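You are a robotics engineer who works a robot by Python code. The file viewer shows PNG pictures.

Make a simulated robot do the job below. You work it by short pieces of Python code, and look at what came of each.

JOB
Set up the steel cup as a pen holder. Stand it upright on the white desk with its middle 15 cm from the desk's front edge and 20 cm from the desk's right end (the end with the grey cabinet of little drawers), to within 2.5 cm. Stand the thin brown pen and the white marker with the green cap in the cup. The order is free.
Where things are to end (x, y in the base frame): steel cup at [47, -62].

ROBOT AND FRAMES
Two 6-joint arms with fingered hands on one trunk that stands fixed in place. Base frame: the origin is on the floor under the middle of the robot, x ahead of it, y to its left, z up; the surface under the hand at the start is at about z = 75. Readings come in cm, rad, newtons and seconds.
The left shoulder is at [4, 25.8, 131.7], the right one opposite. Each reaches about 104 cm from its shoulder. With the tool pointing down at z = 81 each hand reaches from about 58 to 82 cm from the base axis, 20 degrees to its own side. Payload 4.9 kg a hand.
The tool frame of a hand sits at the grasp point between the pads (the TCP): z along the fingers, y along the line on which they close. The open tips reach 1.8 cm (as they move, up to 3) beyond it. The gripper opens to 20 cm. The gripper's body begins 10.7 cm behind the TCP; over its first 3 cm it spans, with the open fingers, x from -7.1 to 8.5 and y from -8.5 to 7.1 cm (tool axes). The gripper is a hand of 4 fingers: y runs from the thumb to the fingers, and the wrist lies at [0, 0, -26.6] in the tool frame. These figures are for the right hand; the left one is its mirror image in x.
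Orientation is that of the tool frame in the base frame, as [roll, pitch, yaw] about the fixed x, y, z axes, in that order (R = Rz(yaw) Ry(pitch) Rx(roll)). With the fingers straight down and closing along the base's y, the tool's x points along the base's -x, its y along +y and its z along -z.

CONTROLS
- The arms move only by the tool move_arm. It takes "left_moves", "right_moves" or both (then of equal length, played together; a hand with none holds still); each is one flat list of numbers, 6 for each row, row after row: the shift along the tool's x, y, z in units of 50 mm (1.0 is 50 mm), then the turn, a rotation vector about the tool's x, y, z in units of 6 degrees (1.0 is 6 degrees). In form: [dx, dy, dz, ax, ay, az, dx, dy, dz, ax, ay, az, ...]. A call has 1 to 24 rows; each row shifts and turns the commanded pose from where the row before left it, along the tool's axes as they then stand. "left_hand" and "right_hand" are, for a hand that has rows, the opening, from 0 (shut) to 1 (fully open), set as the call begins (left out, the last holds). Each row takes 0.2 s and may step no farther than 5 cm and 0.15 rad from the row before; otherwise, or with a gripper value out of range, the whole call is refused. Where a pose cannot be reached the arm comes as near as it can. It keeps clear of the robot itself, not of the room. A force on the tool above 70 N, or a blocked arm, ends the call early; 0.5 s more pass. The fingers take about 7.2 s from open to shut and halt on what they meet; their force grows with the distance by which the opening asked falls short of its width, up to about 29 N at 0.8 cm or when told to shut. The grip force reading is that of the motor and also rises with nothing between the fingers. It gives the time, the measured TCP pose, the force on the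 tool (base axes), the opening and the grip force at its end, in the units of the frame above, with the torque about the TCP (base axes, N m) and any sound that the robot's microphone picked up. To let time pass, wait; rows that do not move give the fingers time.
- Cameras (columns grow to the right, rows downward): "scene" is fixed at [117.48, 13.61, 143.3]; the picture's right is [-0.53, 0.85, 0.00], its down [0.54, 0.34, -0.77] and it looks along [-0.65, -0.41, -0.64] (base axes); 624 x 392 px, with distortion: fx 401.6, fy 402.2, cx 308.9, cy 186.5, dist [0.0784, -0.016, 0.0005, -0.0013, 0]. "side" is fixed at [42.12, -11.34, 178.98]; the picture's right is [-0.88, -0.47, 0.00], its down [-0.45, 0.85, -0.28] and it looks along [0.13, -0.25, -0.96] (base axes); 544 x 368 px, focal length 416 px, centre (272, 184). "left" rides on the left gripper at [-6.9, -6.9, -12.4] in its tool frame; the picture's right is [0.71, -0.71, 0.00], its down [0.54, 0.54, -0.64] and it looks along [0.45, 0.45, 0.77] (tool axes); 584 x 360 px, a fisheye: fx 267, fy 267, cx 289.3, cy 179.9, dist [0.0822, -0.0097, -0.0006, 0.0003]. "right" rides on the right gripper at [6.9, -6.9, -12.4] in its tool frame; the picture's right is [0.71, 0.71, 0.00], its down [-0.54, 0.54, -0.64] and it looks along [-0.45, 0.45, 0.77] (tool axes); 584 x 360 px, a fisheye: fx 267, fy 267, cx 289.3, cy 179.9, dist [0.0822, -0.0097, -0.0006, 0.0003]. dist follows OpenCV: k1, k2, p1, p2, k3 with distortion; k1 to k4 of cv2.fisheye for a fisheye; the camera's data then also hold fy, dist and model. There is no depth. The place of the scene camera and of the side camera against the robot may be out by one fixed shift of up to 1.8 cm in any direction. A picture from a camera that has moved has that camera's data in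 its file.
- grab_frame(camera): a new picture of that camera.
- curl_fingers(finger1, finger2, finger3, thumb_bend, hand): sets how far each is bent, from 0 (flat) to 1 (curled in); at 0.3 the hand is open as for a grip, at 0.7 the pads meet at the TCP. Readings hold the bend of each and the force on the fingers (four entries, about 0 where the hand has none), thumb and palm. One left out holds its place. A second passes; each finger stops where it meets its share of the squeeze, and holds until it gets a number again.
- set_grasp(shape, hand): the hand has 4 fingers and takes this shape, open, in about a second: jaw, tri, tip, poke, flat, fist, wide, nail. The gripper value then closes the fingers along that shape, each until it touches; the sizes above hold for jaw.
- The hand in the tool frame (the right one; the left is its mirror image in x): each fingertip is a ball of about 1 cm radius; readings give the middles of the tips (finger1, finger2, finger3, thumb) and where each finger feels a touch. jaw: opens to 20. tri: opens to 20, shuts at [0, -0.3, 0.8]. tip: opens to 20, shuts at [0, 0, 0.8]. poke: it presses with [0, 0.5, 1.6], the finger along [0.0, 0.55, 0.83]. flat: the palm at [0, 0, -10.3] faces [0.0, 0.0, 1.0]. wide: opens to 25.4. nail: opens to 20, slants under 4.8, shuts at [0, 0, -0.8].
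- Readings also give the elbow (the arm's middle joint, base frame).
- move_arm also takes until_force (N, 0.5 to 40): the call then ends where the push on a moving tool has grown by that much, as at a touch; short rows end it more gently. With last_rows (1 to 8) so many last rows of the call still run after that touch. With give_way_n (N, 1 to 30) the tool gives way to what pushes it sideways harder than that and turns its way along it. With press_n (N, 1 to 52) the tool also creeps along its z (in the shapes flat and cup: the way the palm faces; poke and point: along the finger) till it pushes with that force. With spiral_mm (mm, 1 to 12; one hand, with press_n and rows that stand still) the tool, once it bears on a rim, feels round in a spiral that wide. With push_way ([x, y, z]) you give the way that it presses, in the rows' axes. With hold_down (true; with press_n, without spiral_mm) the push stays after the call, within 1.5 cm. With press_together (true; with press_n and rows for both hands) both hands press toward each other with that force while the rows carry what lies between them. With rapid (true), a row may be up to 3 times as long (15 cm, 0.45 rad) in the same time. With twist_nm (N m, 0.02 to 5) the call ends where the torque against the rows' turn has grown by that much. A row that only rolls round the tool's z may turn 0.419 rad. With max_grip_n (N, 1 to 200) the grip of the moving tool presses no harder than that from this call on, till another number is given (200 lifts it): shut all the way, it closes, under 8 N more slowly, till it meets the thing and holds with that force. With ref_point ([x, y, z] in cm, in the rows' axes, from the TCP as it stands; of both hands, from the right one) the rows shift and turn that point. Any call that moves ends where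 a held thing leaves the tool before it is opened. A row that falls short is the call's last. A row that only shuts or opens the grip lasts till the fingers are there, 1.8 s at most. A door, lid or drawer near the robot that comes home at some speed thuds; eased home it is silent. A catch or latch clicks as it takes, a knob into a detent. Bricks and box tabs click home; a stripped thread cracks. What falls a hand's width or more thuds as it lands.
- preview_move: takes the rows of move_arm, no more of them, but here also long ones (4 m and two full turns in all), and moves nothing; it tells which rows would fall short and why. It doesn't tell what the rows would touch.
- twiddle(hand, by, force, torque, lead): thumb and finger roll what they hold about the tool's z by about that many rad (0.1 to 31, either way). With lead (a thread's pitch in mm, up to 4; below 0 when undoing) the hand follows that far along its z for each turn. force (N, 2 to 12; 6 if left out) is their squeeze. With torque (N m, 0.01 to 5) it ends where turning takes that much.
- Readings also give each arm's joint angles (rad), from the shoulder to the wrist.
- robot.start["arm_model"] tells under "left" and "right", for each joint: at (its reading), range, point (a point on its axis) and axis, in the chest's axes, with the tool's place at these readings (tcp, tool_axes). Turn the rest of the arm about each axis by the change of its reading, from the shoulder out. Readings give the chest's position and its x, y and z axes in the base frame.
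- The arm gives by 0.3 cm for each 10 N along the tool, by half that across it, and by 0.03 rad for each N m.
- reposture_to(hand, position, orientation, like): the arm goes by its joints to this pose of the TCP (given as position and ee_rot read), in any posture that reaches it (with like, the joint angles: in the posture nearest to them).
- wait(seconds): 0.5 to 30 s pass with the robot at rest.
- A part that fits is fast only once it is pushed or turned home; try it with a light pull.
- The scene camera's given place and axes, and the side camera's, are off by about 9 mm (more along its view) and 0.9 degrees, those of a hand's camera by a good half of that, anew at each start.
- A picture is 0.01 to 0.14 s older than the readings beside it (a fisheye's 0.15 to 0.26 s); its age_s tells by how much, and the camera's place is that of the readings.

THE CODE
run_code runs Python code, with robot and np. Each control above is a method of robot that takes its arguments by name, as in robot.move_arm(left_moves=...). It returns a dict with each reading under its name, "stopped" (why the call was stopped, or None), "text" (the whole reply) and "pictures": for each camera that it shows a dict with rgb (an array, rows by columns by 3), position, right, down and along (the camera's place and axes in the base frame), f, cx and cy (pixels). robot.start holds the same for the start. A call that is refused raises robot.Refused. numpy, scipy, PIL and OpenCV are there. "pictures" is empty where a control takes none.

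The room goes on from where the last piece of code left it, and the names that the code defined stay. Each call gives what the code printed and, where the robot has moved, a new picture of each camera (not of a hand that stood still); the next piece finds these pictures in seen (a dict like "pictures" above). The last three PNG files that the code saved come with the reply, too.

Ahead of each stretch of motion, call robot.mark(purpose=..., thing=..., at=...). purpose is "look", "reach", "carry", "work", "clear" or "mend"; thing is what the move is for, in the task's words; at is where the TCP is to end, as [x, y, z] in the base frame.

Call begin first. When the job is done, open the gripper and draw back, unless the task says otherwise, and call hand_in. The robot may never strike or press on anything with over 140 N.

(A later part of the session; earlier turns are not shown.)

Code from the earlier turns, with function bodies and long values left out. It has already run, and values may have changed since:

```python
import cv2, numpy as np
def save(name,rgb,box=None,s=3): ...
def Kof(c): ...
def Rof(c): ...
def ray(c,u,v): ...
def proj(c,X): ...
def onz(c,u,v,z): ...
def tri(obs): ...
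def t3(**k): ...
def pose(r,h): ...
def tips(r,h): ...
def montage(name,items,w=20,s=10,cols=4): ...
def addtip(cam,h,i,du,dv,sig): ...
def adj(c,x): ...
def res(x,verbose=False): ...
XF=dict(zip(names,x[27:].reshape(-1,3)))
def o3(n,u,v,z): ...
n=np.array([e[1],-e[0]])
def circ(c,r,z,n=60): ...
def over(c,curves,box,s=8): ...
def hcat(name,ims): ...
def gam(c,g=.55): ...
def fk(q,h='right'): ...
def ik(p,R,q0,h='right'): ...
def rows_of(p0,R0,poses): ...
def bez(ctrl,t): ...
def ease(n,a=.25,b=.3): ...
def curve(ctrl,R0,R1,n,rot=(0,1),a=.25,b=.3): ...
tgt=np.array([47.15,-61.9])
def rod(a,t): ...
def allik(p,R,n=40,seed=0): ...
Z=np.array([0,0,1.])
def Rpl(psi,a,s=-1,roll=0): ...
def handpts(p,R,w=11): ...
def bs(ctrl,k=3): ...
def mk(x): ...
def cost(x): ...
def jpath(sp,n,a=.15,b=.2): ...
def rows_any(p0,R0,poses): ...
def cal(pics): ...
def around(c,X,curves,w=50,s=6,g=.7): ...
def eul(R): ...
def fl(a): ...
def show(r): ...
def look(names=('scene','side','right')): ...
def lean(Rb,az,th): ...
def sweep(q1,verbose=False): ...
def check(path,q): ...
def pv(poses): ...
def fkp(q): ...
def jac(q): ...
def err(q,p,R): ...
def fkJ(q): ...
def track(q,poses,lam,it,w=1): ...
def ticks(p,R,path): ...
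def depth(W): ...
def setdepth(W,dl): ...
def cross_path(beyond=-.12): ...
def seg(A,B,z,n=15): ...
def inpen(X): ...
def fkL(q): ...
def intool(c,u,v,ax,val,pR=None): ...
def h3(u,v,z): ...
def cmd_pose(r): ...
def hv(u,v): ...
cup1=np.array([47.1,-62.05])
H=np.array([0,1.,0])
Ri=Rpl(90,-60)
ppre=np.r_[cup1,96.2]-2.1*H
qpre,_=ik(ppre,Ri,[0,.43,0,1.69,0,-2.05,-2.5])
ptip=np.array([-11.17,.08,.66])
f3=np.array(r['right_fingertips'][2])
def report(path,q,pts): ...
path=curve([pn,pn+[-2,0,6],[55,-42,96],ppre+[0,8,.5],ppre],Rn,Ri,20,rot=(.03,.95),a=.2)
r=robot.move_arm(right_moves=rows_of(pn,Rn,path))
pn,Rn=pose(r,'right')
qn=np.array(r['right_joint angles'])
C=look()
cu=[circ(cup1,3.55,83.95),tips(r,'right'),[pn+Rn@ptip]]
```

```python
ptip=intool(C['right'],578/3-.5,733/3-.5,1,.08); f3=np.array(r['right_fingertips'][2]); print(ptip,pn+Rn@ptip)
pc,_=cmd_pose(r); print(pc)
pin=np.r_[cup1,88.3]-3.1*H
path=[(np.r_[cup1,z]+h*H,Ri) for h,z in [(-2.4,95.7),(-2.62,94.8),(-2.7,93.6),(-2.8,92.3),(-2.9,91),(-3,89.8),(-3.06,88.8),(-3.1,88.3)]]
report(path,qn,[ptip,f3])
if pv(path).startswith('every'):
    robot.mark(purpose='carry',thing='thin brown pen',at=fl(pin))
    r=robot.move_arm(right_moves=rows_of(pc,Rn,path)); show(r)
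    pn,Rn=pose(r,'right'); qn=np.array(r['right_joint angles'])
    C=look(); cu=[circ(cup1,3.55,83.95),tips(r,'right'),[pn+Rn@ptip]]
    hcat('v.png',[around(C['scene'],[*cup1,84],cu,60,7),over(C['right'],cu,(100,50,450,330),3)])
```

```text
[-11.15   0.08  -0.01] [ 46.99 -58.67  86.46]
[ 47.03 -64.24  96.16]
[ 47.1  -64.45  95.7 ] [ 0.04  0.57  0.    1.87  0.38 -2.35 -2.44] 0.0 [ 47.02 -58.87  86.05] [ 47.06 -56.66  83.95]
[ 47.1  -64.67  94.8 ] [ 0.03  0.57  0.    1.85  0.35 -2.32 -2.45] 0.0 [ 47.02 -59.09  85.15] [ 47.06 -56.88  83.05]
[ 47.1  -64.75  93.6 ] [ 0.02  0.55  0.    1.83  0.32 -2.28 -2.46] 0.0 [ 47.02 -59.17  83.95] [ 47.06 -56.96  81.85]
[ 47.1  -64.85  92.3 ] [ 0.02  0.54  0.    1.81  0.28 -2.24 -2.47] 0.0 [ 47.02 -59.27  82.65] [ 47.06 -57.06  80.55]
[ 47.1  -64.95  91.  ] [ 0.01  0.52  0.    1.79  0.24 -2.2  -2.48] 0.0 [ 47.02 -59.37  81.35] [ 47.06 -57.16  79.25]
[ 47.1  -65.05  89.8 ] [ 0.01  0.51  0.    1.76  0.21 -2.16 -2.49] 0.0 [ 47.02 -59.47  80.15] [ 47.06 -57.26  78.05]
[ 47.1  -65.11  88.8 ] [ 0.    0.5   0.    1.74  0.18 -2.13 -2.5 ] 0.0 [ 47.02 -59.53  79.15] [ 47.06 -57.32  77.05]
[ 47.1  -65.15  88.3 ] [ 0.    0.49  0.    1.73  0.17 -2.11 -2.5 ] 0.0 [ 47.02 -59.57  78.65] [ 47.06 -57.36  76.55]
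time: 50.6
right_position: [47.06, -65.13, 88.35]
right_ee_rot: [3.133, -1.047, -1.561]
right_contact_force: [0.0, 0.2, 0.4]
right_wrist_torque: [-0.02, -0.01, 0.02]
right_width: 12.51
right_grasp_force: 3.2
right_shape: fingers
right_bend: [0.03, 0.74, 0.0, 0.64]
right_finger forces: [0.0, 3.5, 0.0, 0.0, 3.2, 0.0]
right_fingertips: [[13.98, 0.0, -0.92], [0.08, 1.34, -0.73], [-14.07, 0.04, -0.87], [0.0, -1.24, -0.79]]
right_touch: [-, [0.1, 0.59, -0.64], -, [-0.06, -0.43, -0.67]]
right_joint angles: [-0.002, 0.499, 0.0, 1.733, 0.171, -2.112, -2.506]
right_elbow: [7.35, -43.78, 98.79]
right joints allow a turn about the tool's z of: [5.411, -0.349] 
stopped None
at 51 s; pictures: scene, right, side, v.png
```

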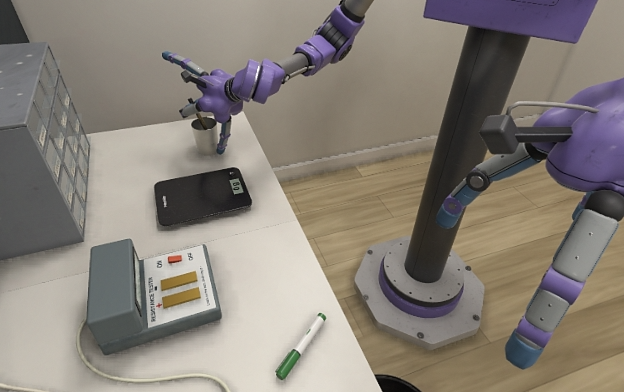

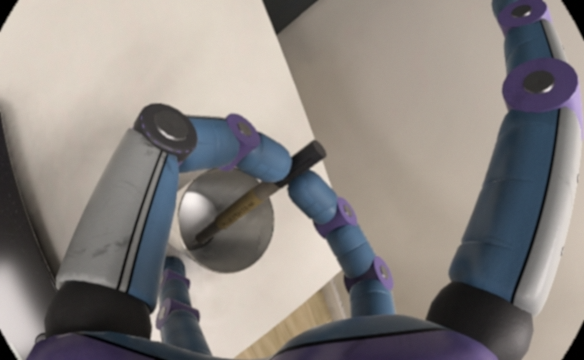

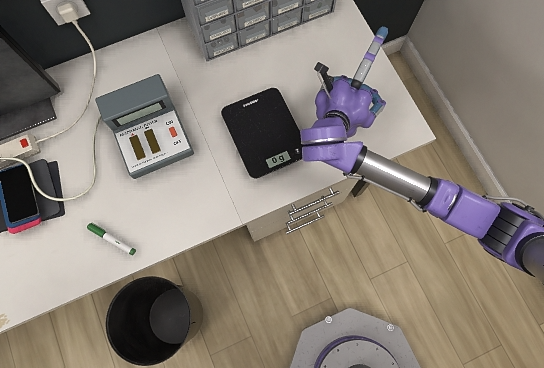

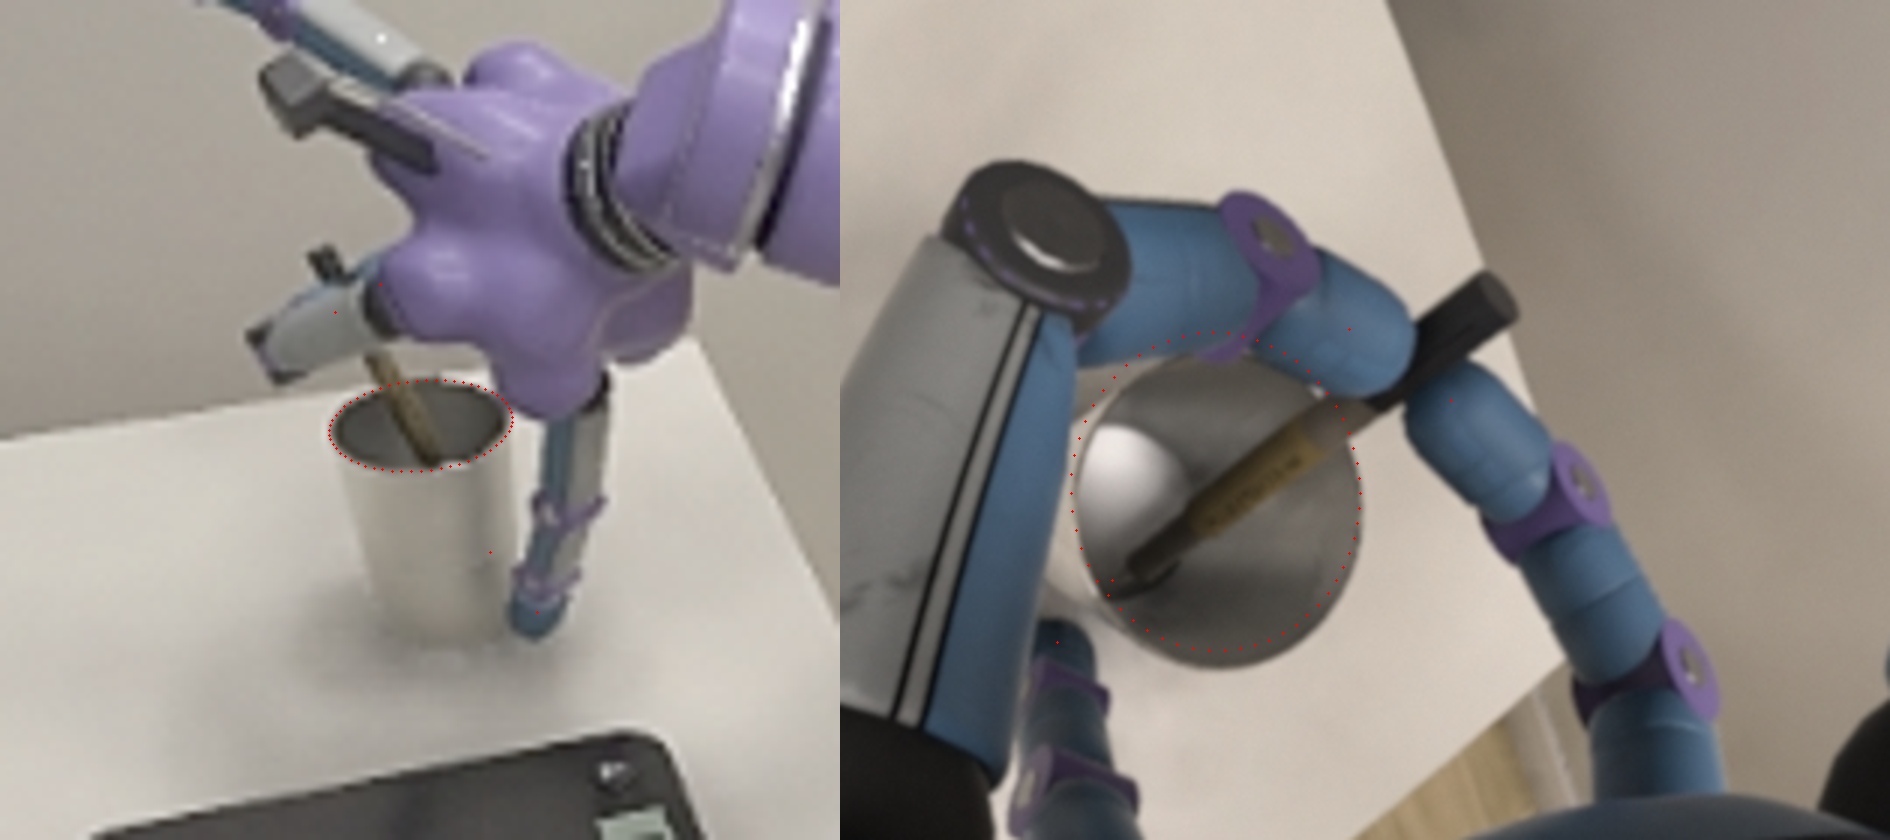

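```python
robot.mark(purpose='clear',thing='thin brown pen',at=fl(pn))
r=robot.curl_fingers(finger2=.55,thumb_bend=.55,hand='right'); show(r)
r=robot.set_grasp(shape='tip',hand='right'); show(r)
pn,Rn=pose(r,'right'); qn=np.array(r['right_joint angles'])
C=look(); cu=[circ(cup1,3.55,83.95),tips(r,'right')]
hcat('v.png',[around(C['scene'],[*cup1,84],cu,60,7),over(C['right'],cu,(100,50,450,330),3)])
```

```text
time: 51.9
right_position: [47.08, -65.13, 88.37]
right_ee_rot: [3.135, -1.045, -1.562]
right_contact_force: [-0.5, -1.0, 0.0]
right_mean force: [0.2, 0.05, 0.02]
right_wrist_torque: [0.01, -0.01, 0.0]
right_width: 12.76
right_grasp_force: 0.0
right_shape: fingers
right_bend: [0.0, 0.69, 0.0, 0.61]
right_finger forces: [0.0, 0.0, 0.1, 0.1, 0.0, 0.0]
right_fingertips: [[14.08, 0.02, -1.19], [0.01, 2.36, -0.28], [-14.28, -0.02, -1.15], [0.02, -1.88, -0.77]]
right_joint angles: [-0.002, 0.501, 0.0, 1.735, 0.173, -2.112, -2.506]
right_elbow: [7.35, -43.78, 98.79] 
stopped None
time: 52.8
right_position: [47.08, -65.13, 88.37]
right_ee_rot: [3.135, -1.045, -1.562]
right_contact_force: [-0.5, 0.1, -0.3]
right_wrist_torque: [-0.02, -0.01, 0.01]
right_width: 18.63
right_grasp_force: 0.0
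right_shape: tip
right_bend: [0.0, 0.32, 0.0, 0.33]
right_finger forces: [0.0, 0.0, 0.0, 0.1, 0.0, 0.0]
right_fingertips: [[14.51, 0.02, -1.37], [-0.02, 10.55, 0.98], [-14.59, 0.04, -1.29], [0.02, -10.57, 0.89]]
right_joint angles: [-0.002, 0.501, 0.0, 1.735, 0.173, -2.112, -2.506]
right_elbow: [7.35, -43.78, 98.79] 
stopped None
at 53 s; pictures: scene, right, side, v.png
```

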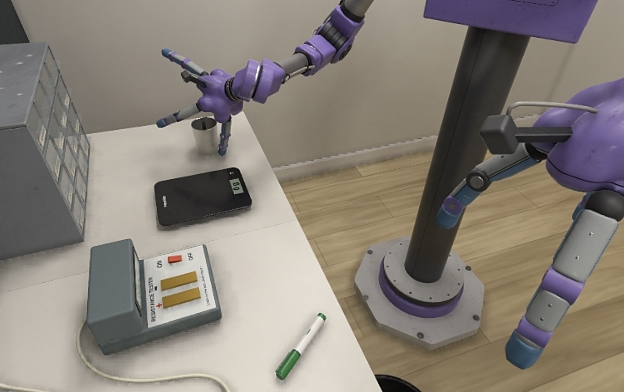

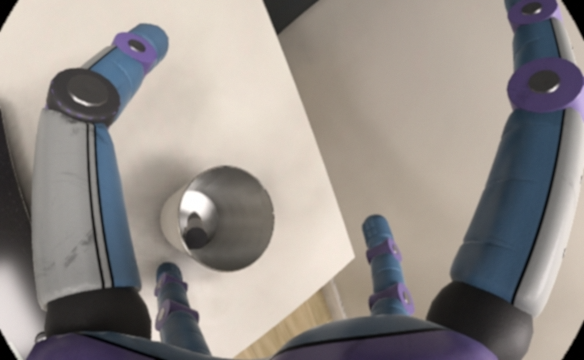

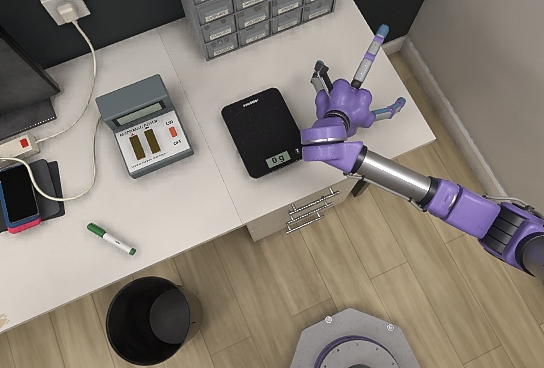

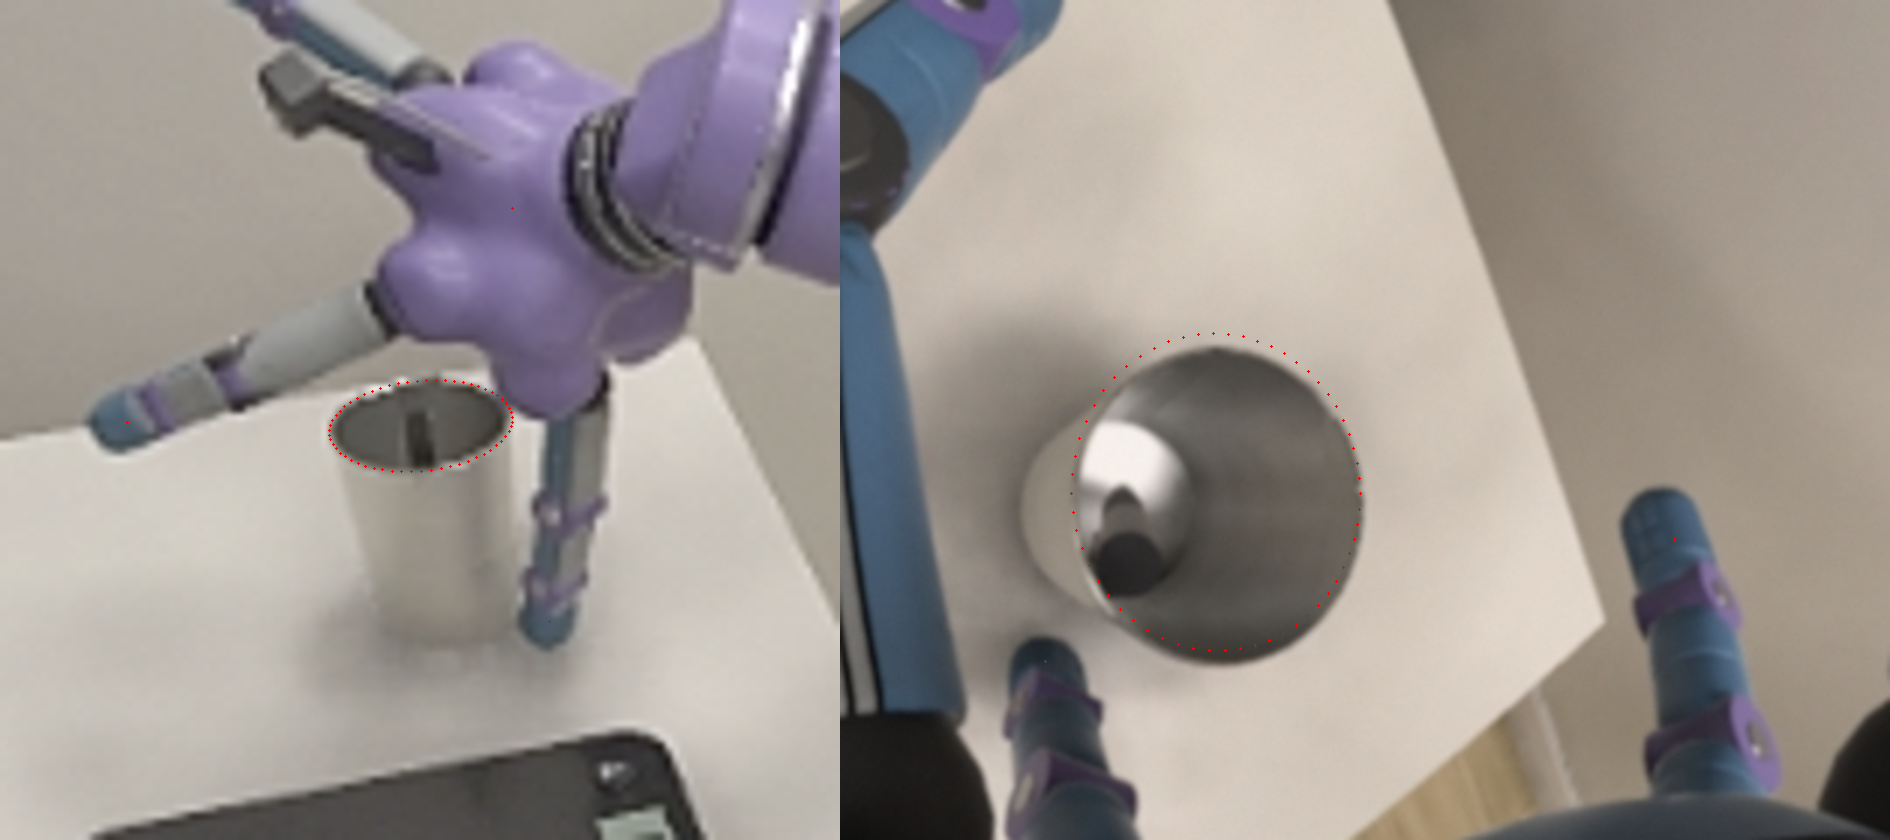

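```python
u0,v0=proj(C['scene'],[*cup1,84])[0].round().astype(int)-60
pentop=tri([(C['scene'],u0+416/7-.5,v0+419/7-.5),(C['right'],100+(1129-840)/3-.5,50+565/3-.5)]); print(pentop); pentop=pentop[0]
penbot=onz(C['right'],100+(1122-840)/3-.5,50+487/3-.5,75.4); print(penbot)
mA,mB=np.array([77.1,-5.42]),np.array([91.1,-5.5]); GM=np.array([79.8,-5.44]); Rm=Rpl(-.3,30)
pgm=np.r_[GM,76.1]-.8*Rm[:,2]
def desk_clear(X):
    a=-((X[:2]-XF['corner'][:2])@n); b=X[2]-75
    return np.hypot(max(a,0),max(b,0))
path=curve([pn,pn+[0,3,9],[60,-30,96],pgm+[-3,0,15],pgm+[-.6,0,4.5]],Rn,Rm,24,rot=(.07,.93),a=.15,b=.25)
q=qn
for p,R in path:
    q,e_=ik(p,R,q); T=p+np.array([[14.5,0,-1.3],[10.3,0,-6.7],[-14.5,0,-1.3],[0,-9,.8],[0,-5,.8],[0,5,.8]])@R.T
    print(p,q,round(e_,2),'desk',np.array([desk_clear(t) for t in T[:3]]),'pen %.1f'%np.linalg.norm(T-pentop,axis=1).min(),'fold %.1f'%depth(p-26.6*R[:,2]))
print([desk_clear(pgm+Rm@t) for t in ([14.5,0,-1.3],[12.6,0,-3.6],[10.3,0,-6.7],[6,0,-11])])
print(pv(path))
```

```text
(array([ 49.36, -59.43,  86.3 ]), [0.27, 0.27])
[ 47.06 -62.52  75.4 ]
[ 47.1  -64.93  88.86] [ 0.    0.5   0.    1.75  0.18 -2.13 -2.5 ] 0.0 desk [27.06 26.13  1.97] pen 7.1 fold 13.4
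[ 47.3  -64.    90.14] [ 0.01  0.48  0.    1.78  0.19 -2.18 -2.5 ] 0.0 desk [28.33 27.41  3.25] pen 6.9 fold 13.3
[ 47.97 -61.89  91.61] [ 0.04  0.43  0.    1.8   0.16 -2.23 -2.53] 0.0 desk [29.81 28.89  4.72] pen 6.8 fold 14.0
[ 49.18 -58.6   92.87] [ 0.11  0.35  0.    1.81  0.21 -2.35 -2.43] 0.0 desk [30.61 30.14  6.58] pen 7.8 fold 15.3
[ 50.59 -55.11  93.65] [ 0.19  0.27  0.    1.81  0.27 -2.46 -2.3 ] 0.0 desk [30.71 30.79  8.2 ] pen 8.5 fold 17.0
[ 52.09 -51.61  94.12] [ 0.25  0.19  0.    1.79  0.33 -2.56 -2.15] 0.0 desk [30.35 31.01  9.65] pen 10.7 fold 18.8
[ 53.64 -48.11  94.39] [ 0.31  0.13  0.    1.77  0.4  -2.65 -1.99] 0.0 desk [29.64 30.89 11.03] pen 13.9 fold 20.6
[ 55.25 -44.62  94.49] [ 0.36  0.06  0.    1.74  0.48 -2.72 -1.82] 0.0 desk [28.64 30.51 12.37] pen 17.5 fold 22.4
[ 56.91 -41.16  94.46] [ 0.41  0.01  0.    1.71  0.54 -2.77 -1.66] 0.0 desk [27.4  29.88 13.67] pen 18.6 fold 24.2
[ 58.6  -37.71  94.32] [ 0.44 -0.04  0.    1.68  0.58 -2.78 -1.52] 0.0 desk [25.95 29.04 14.93] pen 19.4 fold 25.9
[ 60.33 -34.3   94.06] [ 0.47 -0.08  0.    1.65  0.59 -2.74 -1.42] 0.0 desk [24.33 28.   16.14] pen 21.0 fold 27.5
[ 62.1  -30.91  93.71] [ 0.5  -0.13  0.    1.61  0.57 -2.66 -1.34] 0.0 desk [22.56 26.79 17.27] pen 23.3 fold 29.1
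[ 63.91 -27.55  93.25] [ 0.51 -0.17  0.    1.58  0.52 -2.56 -1.29] 0.0 desk [20.65 25.41 18.29] pen 26.2 fold 30.6
[ 65.75 -24.23  92.67] [ 0.52 -0.2   0.    1.55  0.47 -2.44 -1.24] 0.0 desk [18.63 23.87 19.19] pen 29.6 fold 32.2
[ 67.63 -20.96  91.96] [ 0.53 -0.24  0.    1.52  0.4  -2.3  -1.2 ] 0.0 desk [16.53 22.17 19.9 ] pen 33.5 fold 33.8
[ 69.55 -17.74  91.1 ] [ 0.53 -0.27  0.    1.48  0.33 -2.15 -1.17] 0.0 desk [14.45 20.37 20.4 ] pen 37.7 fold 35.5
[ 71.5  -14.61  90.04] [ 0.53 -0.31  0.    1.43  0.26 -1.99 -1.13] 0.0 desk [12.41 18.45 20.62] pen 42.2 fold 37.2
[ 73.49 -11.6   88.73] [ 0.53 -0.33  0.    1.37  0.19 -1.82 -1.09] 0.0 desk [10.4  16.37 20.46] pen 46.6 fold 39.1
[75.32 -9.03 87.17] [ 0.53 -0.35  0.    1.31  0.12 -1.65 -1.05] 0.0 desk [ 8.58 14.22 19.87] pen 49.3 fold 41.0
[76.78 -7.18 85.53] [ 0.53 -0.36  0.    1.24  0.06 -1.5  -1.01] 0.0 desk [ 7.13 12.19 18.9 ] pen 51.4 fold 42.6
[77.82 -6.06 83.9 ] [ 0.56 -0.36  0.    1.14  0.02 -1.43 -1.  ] 0.0 desk [ 6.14 10.66 17.27] pen 53.0 fold 44.6
[78.44 -5.57 82.51] [ 0.58 -0.35  0.    1.08  0.   -1.38 -0.99] 0.0 desk [ 5.46  9.34 15.89] pen 53.8 fold 45.7
[78.72 -5.45 81.6 ] [ 0.59 -0.35  0.    1.04 -0.01 -1.35 -0.99] 0.0 desk [ 5.16  8.48 14.98] pen 54.2 fold 46.2
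[78.8  -5.44 81.29] [ 0.6  -0.35  0.    1.03 -0.01 -1.34 -0.99] 0.0 desk [ 5.08  8.19 14.67] pen 54.3 fold 46.4
[np.float64(4.603957686418948), np.float64(4.210576803692782), np.float64(4.569091118161394), np.float64(8.718940701682907)]
right hand would fall short: row 15, 16, 17, 18, 19, 20, 21, 22 (row 15: the arm would meet the robot's body; short by 1.0 cm and 0.035 rad; no clear posture reaches the last pose from here; it does with the tool turned by [0.227, 0.0, 0.14] rad about the base axes)
at 53 s; pictures: scene, right, side
```

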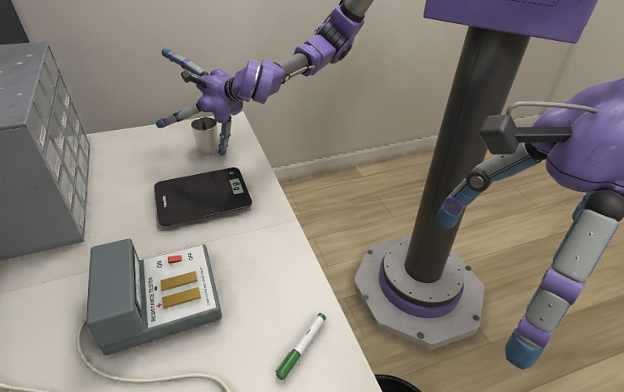

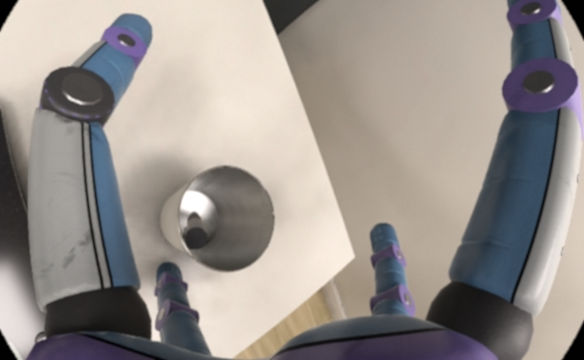

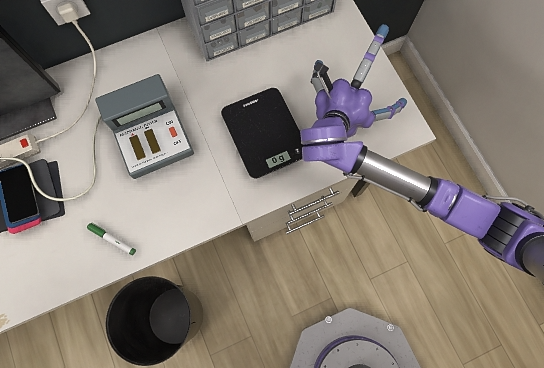

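```python
pre=path[:6]
for q1_,q4_ in [(.55,1.1),(.65,.9),(.75,.7),(.85,.55),(.95,.45),(1.05,.45)]:
    qs=[np.array([q1_,b,0,q4_,0.1,-1.3,-1.]) for b in np.arange(-.1,-.40,-.02)]
    t=pv(pre+[fkp(q) for q in qs]); 
    import re
    mm=re.search(r'row (\d+)',t); print(q1_, qs[int(mm.group(1))-7][1] if mm else None, t[:130])
for a,ro in [(17,0),(19,0),(22,0),(25,0),(20,5),(23,5),(26,5),(22,10),(26,10),(30,10),(26,15),(30,15)]:
    R=Rpl(-.3,a,-1,ro); p=np.r_[GM,76.1]-.8*R[:,2]
    print(a,ro,R[:,2],[ (ik(p+[0,0,dz],R,[.8,-.3,0,.6,0,-1.2,-1])[0][[0,1,3]]) for dz in (0,4)],pv(pre+[(p+[0,-12,10],R),(p+[0,0,4],R),(p,R)])[:110])
```

```text
0.55 -0.24000000000000002 right hand would fall short: row 14, 15, 16, 17, 18, 19, 20, 21, 22 (row 14: the arm would meet the robot's body; short by 0.4 cm 
0.65 -0.28 right hand would fall short: row 16, 17, 18, 19, 20, 21, 22 (row 16: the arm would meet the robot's body; short by 1.3 cm and 0.01
0.75 -0.30000000000000004 right hand would fall short: row 17, 18, 19, 20, 21, 22 (row 17: the arm would meet the robot's body; short by 0.5 cm and 0.0 rad;
0.85 -0.32000000000000006 right hand would fall short: row 18, 19, 20, 21, 22 (row 18: the arm would meet the robot's body; short by 0.4 cm and 0.0 rad; no 
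0.95 -0.3600000000000001 right hand would fall short: row 20, 21, 22 (row 20: the arm would meet the robot's body; short by 1.8 cm and 0.017 rad; no clear 
1.05 -0.38 right hand would fall short: row 21, 22 (row 21: the arm would meet the robot's body; short by 2.0 cm and 0.017 rad; no clear post
17 0 [ 0.29 -0.   -0.96] [array([ 0.93, -0.28,  0.44]), array([ 0.87, -0.29,  0.64])] every row is in reach
19 0 [ 0.33 -0.   -0.95] [array([ 0.86, -0.29,  0.55]), array([ 0.82, -0.3 ,  0.71])] every row is in reach
22 0 [ 0.37 -0.   -0.93] [array([ 0.78, -0.3 ,  0.66]), array([ 0.76, -0.31,  0.81])] right hand would fall short: row 8, 9 (row 8: the arm would meet the robot's body; short by 2.5 cm and 0.0 rad
25 0 [ 0.42 -0.   -0.91] [array([ 0.72, -0.3 ,  0.75]), array([ 0.7 , -0.32,  0.88])] right hand would fall short: row 8, 9 (row 8: the arm would meet the robot's body; short by 4.8 cm and 0.0 rad
20 5 [ 0.34  0.08 -0.94] [array([ 0.8 , -0.26,  0.65]), array([ 0.77, -0.27,  0.8 ])] every row is in reach
23 5 [ 0.39  0.08 -0.92] [array([ 0.73, -0.27,  0.75]), array([ 0.72, -0.28,  0.88])] right hand would fall short: row 8 (row 8: the arm would meet the robot's body; short by 0.7 cm and 0.0 rad; a
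26 5 [ 0.44  0.08 -0.9 ] [array([ 0.68, -0.28,  0.82]), array([ 0.67, -0.29,  0.94])] right hand would fall short: row 8, 9 (row 8: the arm would meet the robot's body; short by 2.8 cm and 0.0 rad
22 10 [ 0.38  0.16 -0.91] [array([ 0.73, -0.24,  0.76]), array([ 0.72, -0.25,  0.88])] every row is in reach
26 10 [ 0.44  0.15 -0.89] [array([ 0.66, -0.25,  0.85]), array([ 0.65, -0.26,  0.97])] every row is in reach
30 10 [ 0.5   0.15 -0.85] [array([ 0.6 , -0.26,  0.93]), array([ 0.59, -0.28,  1.04])] right hand would fall short: row 8, 9 (row 8: the arm would meet the robot's body; short by 3.0 cm and 0.0 rad
26 15 [ 0.44  0.23 -0.87] [array([ 0.65, -0.22,  0.87]), array([ 0.64, -0.23,  0.99])] every row is in reach
30 15 [ 0.5   0.22 -0.84] [array([ 0.59, -0.23,  0.95]), array([ 0.58, -0.24,  1.06])] every row is in reach
at 53 s; pictures: scene, side
```

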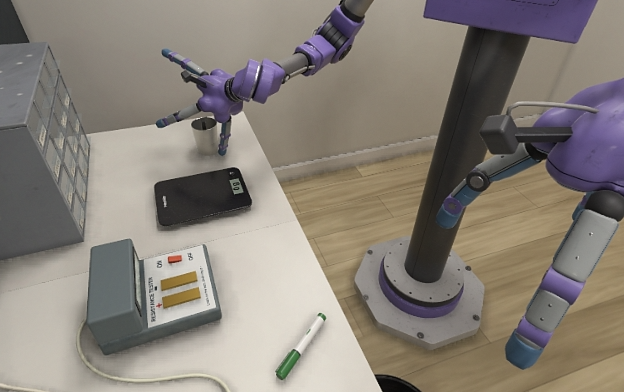

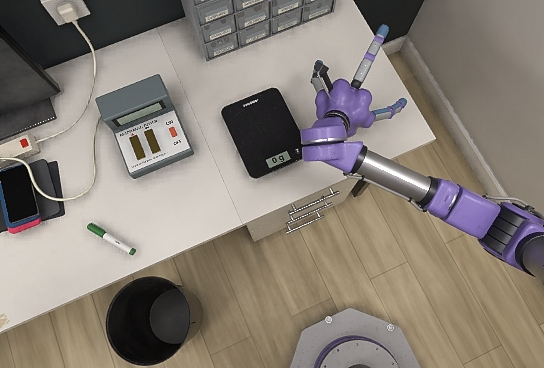

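```python
Rm=Rpl(-.3,18,-1,2); pgm=np.r_[GM,76.1]-.8*Rm[:,2]; phov=pgm+[-.2,-.3,3.5]
path=curve([pn,pn+[0,3,8],[60,-36,91],pgm+[-2,-4,11],phov],Rn,Rm,22,rot=(.07,.97),a=.15,b=.25)
q=qn; ok=True
for p,R in path:
    q,e_=ik(p,R,q); T=p+np.array([[14.5,0,-1.3],[10.3,0,-6.7],[-14.5,0,-1.3],[0,-9,.8],[0,-5,.8],[0,5,.8]])@R.T
    dc=np.array([desk_clear(t) for t in T[:3]]); body=q[1]+.235+.27*(q[0]-.55); pc_=np.linalg.norm(T-pentop,axis=1).min()
    print(p,q,round(e_,2),'desk',dc,'pen %.1f body %.3f'%(pc_,body),T[2]); ok&=e_<.05 and dc.min()>1.6 and body>.01 and pc_>4 and q[5]>-2.8
print([desk_clear(pgm+Rm@t) for t in ([14.5,0,-1.3],[12.6,0,-3.6],[10.3,0,-6.7],[6,0,-11])])
t=pv(path+[(pgm-.3*Z,Rm)]); print(t,ok)
if ok and t.startswith('every'):
    robot.mark(purpose='reach',thing='white marker with the green cap',at=fl(pgm))
    pc,_=cmd_pose(r)
    r=robot.move_arm(right_moves=rows_of(pc,Rn,path),right_hand=.18,max_grip_n=14); show(r)
    pn,Rn=pose(r,'right'); qn=np.array(r['right_joint angles'])
    C=look(); cu=[seg(mA,mB,75.9,6),tips(r,'right')]
    hcat('v.png',[around(C['scene'],[*GM,80],cu,90,5),around(C['side'],[*GM,80],cu,90,5)])
    hcat('h.png',[over(C['right'],cu,(0,0,584,360),3)])
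```

```text
[ 47.1  -64.87  88.92] [ 0.    0.5   0.    1.75  0.18 -2.14 -2.5 ] 0.0 desk [27.11 26.19  2.03] pen 7.1 body 0.584 [ 47.04 -56.47  77.03]
[ 47.44 -63.65  90.23] [ 0.02  0.47  0.    1.78  0.18 -2.18 -2.51] 0.0 desk [28.42 27.5   3.34] pen 6.8 body 0.564 [ 47.38 -55.25  78.34]
[ 48.47 -61.05  91.42] [ 0.06  0.39  0.    1.79  0.14 -2.23 -2.53] 0.0 desk [29.56 28.7   4.6 ] pen 6.7 body 0.498 [ 48.6  -52.55  79.6 ]
[ 50.12 -57.44  92.08] [ 0.15  0.3   0.    1.77  0.17 -2.34 -2.42] 0.0 desk [29.71 29.33  5.92] pen 6.8 body 0.427 [ 51.74 -48.23  80.92]
[ 51.89 -53.82  92.27] [ 0.23  0.21  0.    1.73  0.21 -2.44 -2.28] 0.0 desk [29.25 29.4   6.91] pen 8.0 body 0.362 [ 55.01 -44.08  81.91]
[ 53.72 -50.23  92.21] [ 0.31  0.14  0.    1.68  0.26 -2.53 -2.12] 0.0 desk [28.42 29.11  7.78] pen 11.0 body 0.308 [ 58.32 -40.14  82.78]
[ 55.59 -46.66  92.  ] [ 0.37  0.08  0.    1.62  0.33 -2.61 -1.95] 0.0 desk [27.31 28.57  8.61] pen 14.7 body 0.264 [ 61.64 -36.42  83.61]
[ 57.5  -43.13  91.68] [ 0.43  0.02  0.    1.56  0.41 -2.67 -1.77] 0.0 desk [25.98 27.82  9.42] pen 16.6 body 0.228 [ 64.92 -32.92  84.42]
[ 59.44 -39.61  91.26] [ 0.49 -0.02  0.    1.5   0.49 -2.71 -1.6 ] 0.0 desk [24.47 26.9  10.22] pen 17.4 body 0.200 [ 68.14 -29.63  85.22]
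[ 61.39 -36.12  90.77] [ 0.54 -0.06  0.    1.44  0.54 -2.7  -1.45] 0.0 desk [22.82 25.82 11.  ] pen 19.0 body 0.176 [ 71.27 -26.55  86.  ]
[ 63.37 -32.65  90.22] [ 0.58 -0.09  0.    1.38  0.56 -2.65 -1.34] 0.0 desk [21.04 24.6  11.75] pen 21.5 body 0.155 [ 74.3  -23.68  86.75]
[ 65.36 -29.2   89.59] [ 0.62 -0.12  0.    1.32  0.56 -2.57 -1.25] 0.0 desk [19.17 23.26 12.46] pen 24.6 body 0.135 [ 77.2  -20.99  87.46]
[ 67.37 -25.78  88.9 ] [ 0.65 -0.14  0.    1.26  0.54 -2.47 -1.19] 0.0 desk [17.21 21.8  13.09] pen 28.3 body 0.117 [ 79.95 -18.49  88.09]
[ 69.39 -22.37  88.13] [ 0.68 -0.17  0.    1.2   0.5  -2.34 -1.13] 0.0 desk [15.18 20.22 13.62] pen 32.4 body 0.099 [ 82.55 -16.16  88.62]
[ 71.41 -18.99  87.26] [ 0.7  -0.2   0.    1.14  0.46 -2.21 -1.08] 0.0 desk [13.08 18.52 14.  ] pen 36.8 body 0.080 [ 84.97 -13.98  89.  ]
[ 73.43 -15.65  86.26] [ 0.72 -0.22  0.    1.07  0.41 -2.06 -1.03] 0.0 desk [11.01 16.68 14.19] pen 41.5 body 0.062 [ 87.2  -11.95  89.19]
[ 75.43 -12.36  85.06] [ 0.74 -0.24  0.    1.    0.35 -1.89 -0.99] 0.0 desk [ 9.07 14.7  14.1 ] pen 46.5 body 0.044 [ 89.23 -10.06  89.1 ]
[77.03 -9.74 83.84] [ 0.76 -0.26  0.    0.93  0.3  -1.75 -0.95] 0.0 desk [ 7.63 12.93 13.71] pen 49.8 body 0.031 [90.7  -8.63 88.71]
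[78.19 -7.81 82.63] [ 0.77 -0.27  0.    0.87  0.26 -1.62 -0.92] 0.0 desk [ 6.65 11.39 13.09] pen 51.9 body 0.022 [91.69 -7.64 88.09]
[78.92 -6.56 81.51] [ 0.79 -0.28  0.    0.8   0.23 -1.54 -0.91] 0.0 desk [ 6.09 10.2  12.22] pen 53.4 body 0.020 [92.31 -6.83 87.22]
[79.27 -5.94 80.67] [ 0.81 -0.28  0.    0.73  0.2  -1.49 -0.92] 0.0 desk [ 5.79  9.45 11.39] pen 54.2 body 0.025 [92.65 -6.21 86.39]
[79.35 -5.77 80.36] [ 0.82 -0.28  0.    0.71  0.2  -1.47 -0.92] 0.0 desk [ 5.7   9.17 11.07] pen 54.4 body 0.027 [92.74 -6.03 86.07]
[np.float64(5.317159091678748), np.float64(4.603027108106784), np.float64(6.049341884942264), np.float64(10.512947641983429)]
every row is in reach True
time: 57.9
right_position: [79.26, -5.75, 80.63]
right_ee_rot: [3.107, 0.317, 3.125]
right_contact_force: [0.2, -0.2, 0.0]
right_wrist_torque: [0.03, 0.01, 0.0]
right_width: 3.55
right_grasp_force: 0.0
right_shape: tip
right_bend: [0.0, 0.63, 0.0, 0.63]
right_finger forces: [0.0, 0.0, 0.0, 0.0, 0.1, 0.1]
right_fingertips: [[14.64, 0.01, -1.31], [-0.02, 2.63, 0.81], [-14.27, 0.01, -1.01], [-0.02, -2.75, 0.77]]
right_joint angles: [0.815, -0.281, 0.0, 0.724, 0.199, -1.477, -0.918]
right_elbow: [32.29, -15.31, 109.56]
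right joints allow a turn about the tool's z of: [3.84, -2.094] 
stopped None
at 58 s; pictures: scene, right, side, v.png, h.png
```

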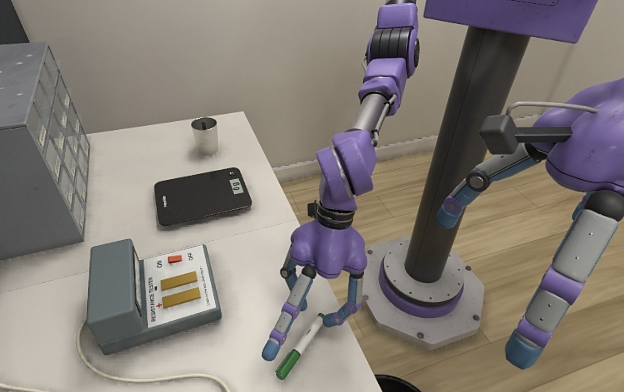

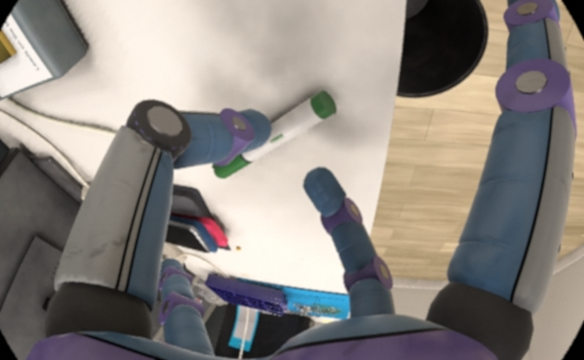

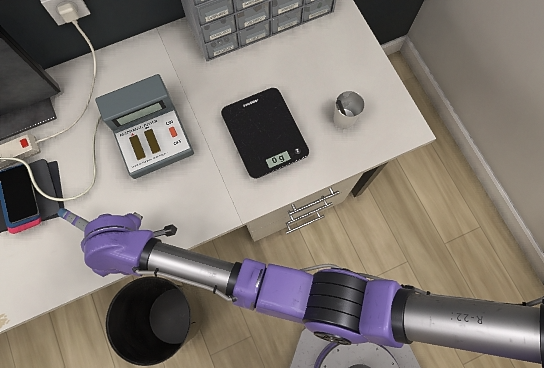

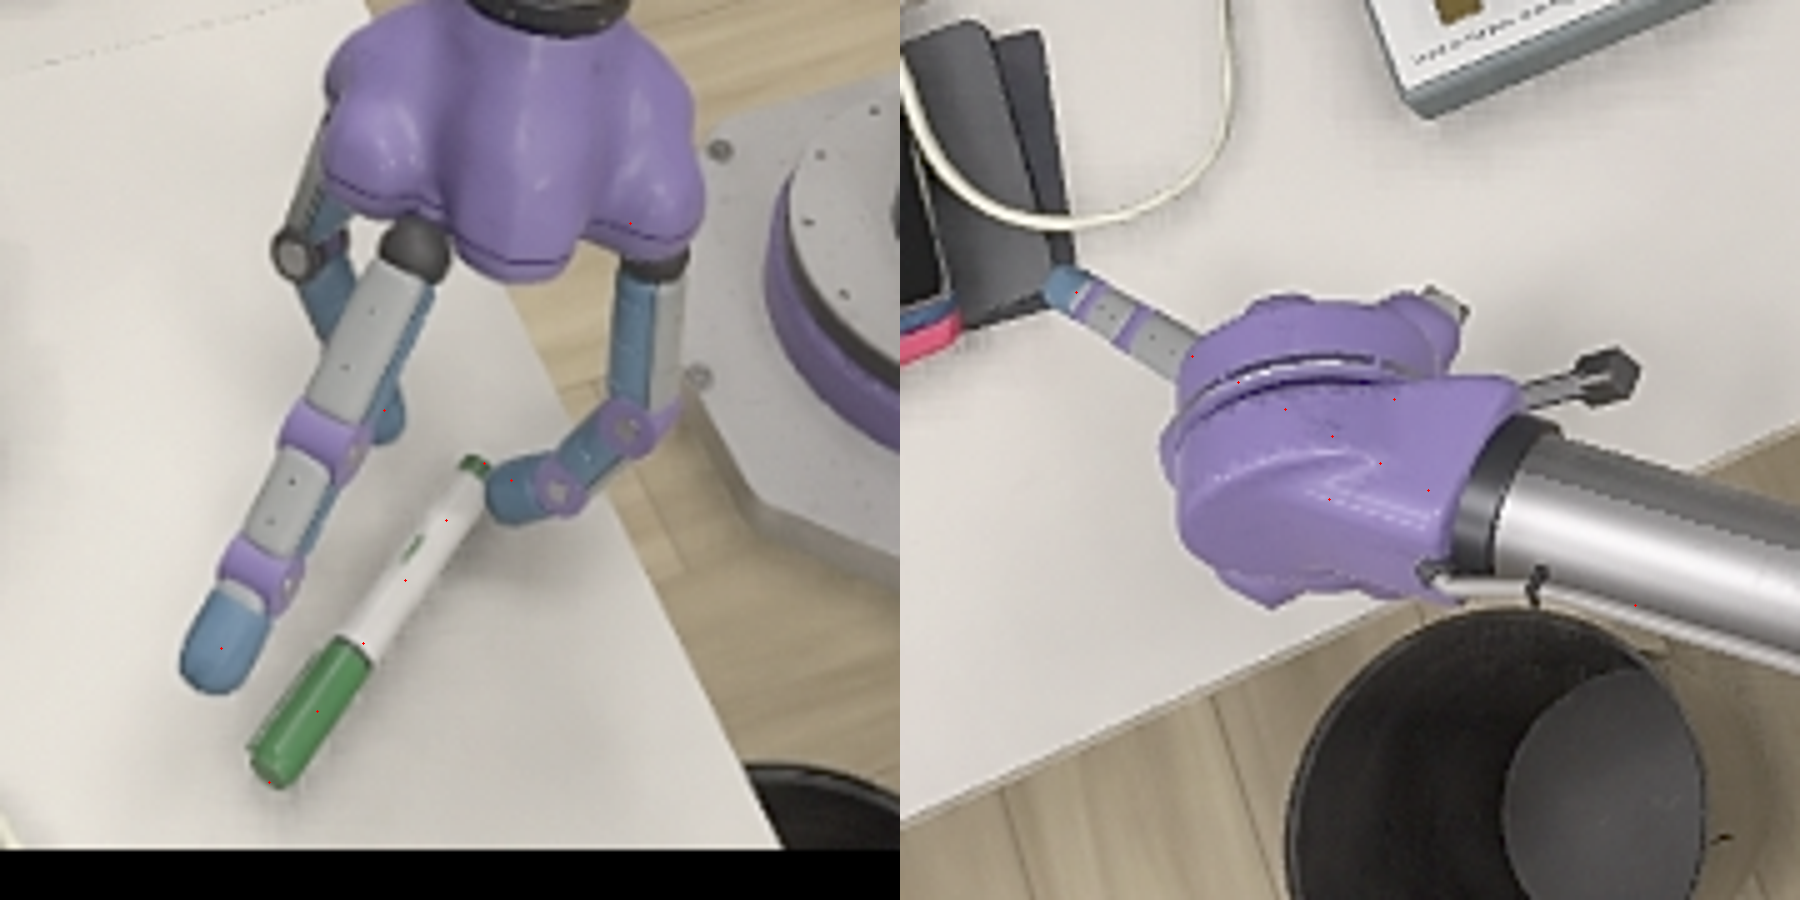

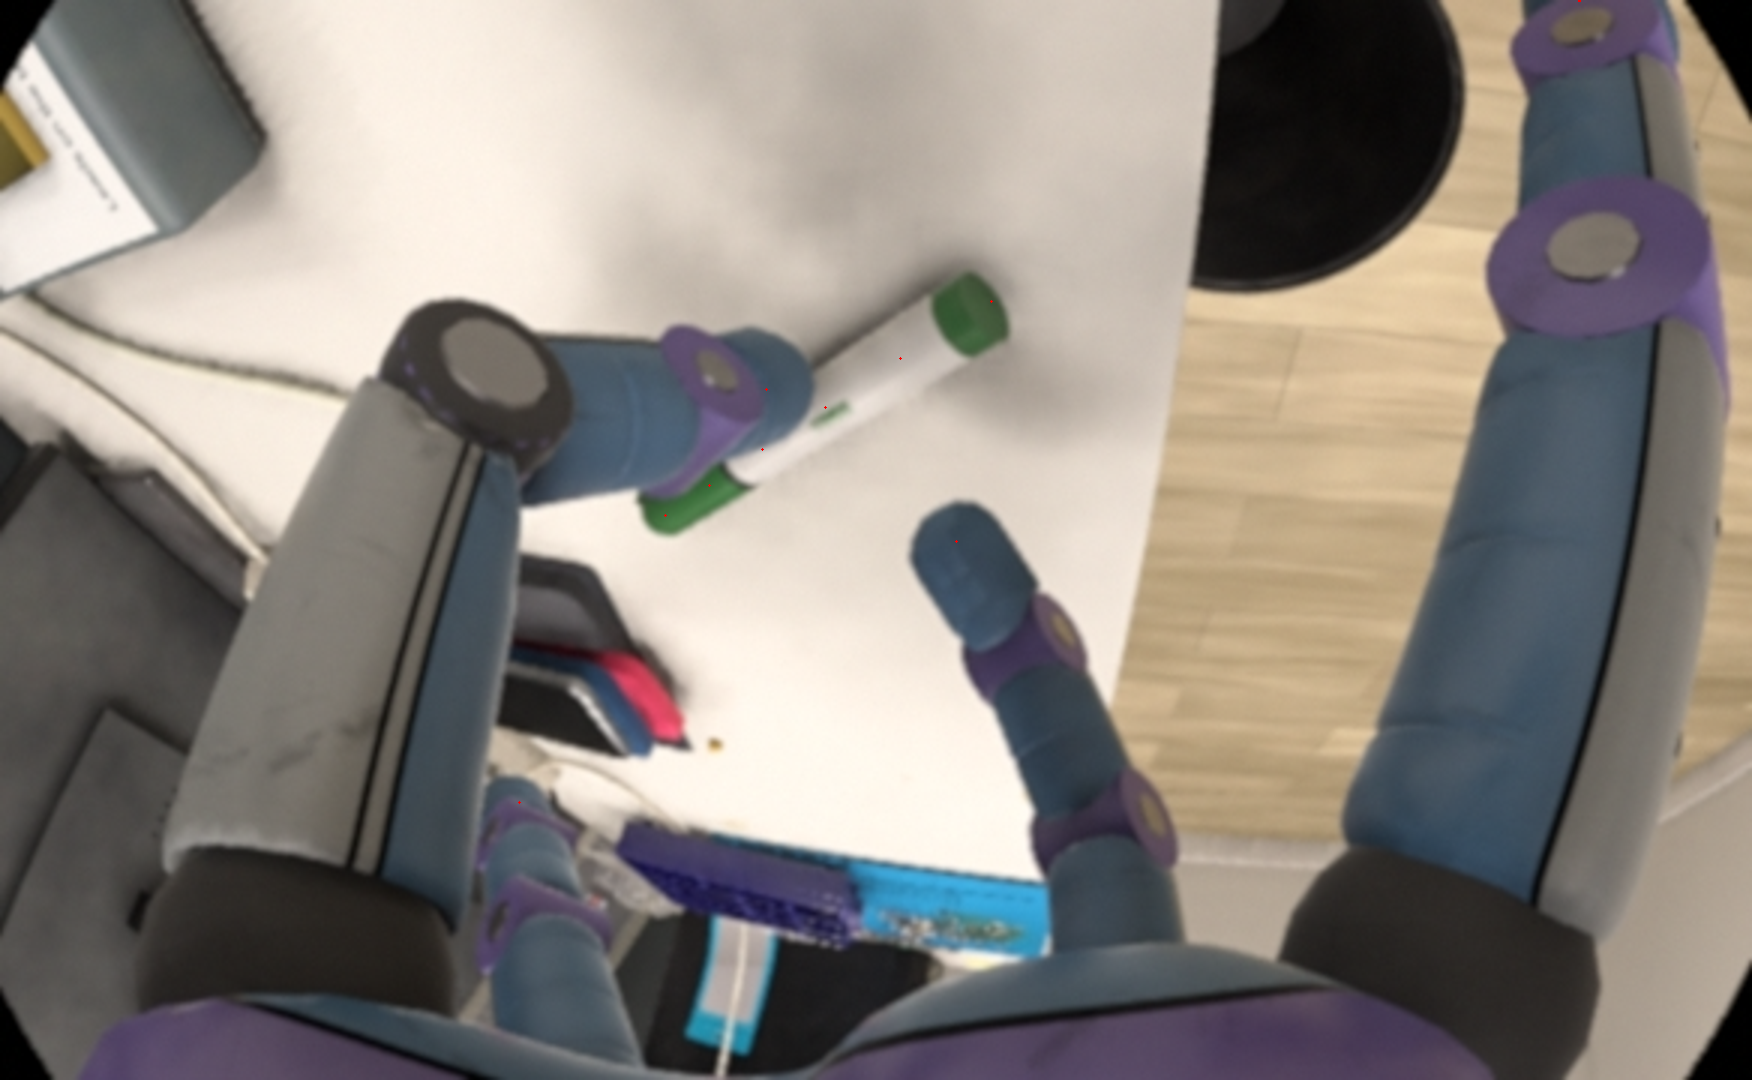

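```python
pc,_=cmd_pose(r); print(pc)
GM=np.array([79.9,-5.33]); pgm=np.r_[GM,76.05]-.8*Rm[:,2]
path=curve([pc,pgm+[0,0,2],pgm],Rn,Rm,6)
if pv(path).startswith('every'):
    r=robot.move_arm(right_moves=rows_of(pc,Rn,path),until_force=4); show(r); print(tips(r,'right'))
    if tips(r,'right')[[1,3],2].mean()<76.3:
        r=robot.move_arm(right_moves=[0.]*6,right_hand=.045,max_grip_n=12); show(r); print(tips(r,'right'))
pn,Rn=pose(r,'right'); qn=np.array(r['right_joint angles'])
C=look(); cu=[tips(r,'right')]
hcat('v.png',[around(C['scene'],pn,cu,70,6),over(C['right'],cu,(100,0,450,280),3)])
```

```text
[79.36 -5.7  80.38]
time: 60.4
right_position: [79.62, -5.35, 77.07]
right_ee_rot: [3.107, 0.317, 3.125]
right_contact_force: [0.6, 0.9, 1.9]
right_wrist_torque: [-0.02, 0.0, 0.02]
right_width: 3.55
right_grasp_force: 0.1
right_shape: tip
right_bend: [0.0, 0.63, 0.0, 0.63]
right_finger forces: [0.0, 0.0, 0.0, 0.1, 1.9, 0.0]
right_fingertips: [[14.64, 0.01, -1.31], [-0.02, 2.63, 0.81], [-14.27, 0.01, -1.01], [-0.02, -2.75, 0.77]]
right_touch: [-, -, -, [0.61, -2.95, 1.94]]
right_joint angles: [0.874, -0.272, 0.0, 0.534, 0.145, -1.314, -0.944]
right_elbow: [33.5, -15.79, 111.27]
right joints allow a turn about the tool's z of: [3.84, -1.92]
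stopped in row 6 (right hand): the force on the tool changed by as much as was asked; the commanded pose now lies on the row's line, as far along as the tool got 
stopped stopped in row 6 (right hand): the force on the tool changed by as much as was asked; the commanded pose now lies on the row's line, as far along as the tool got
[[65.3  -5.15 73.75]
 [79.91 -2.7  76.39]
 [92.86 -5.59 82.48]
 [79.86 -8.08 76.25]]
at 60 s; pictures: scene, right, side, v.png
```

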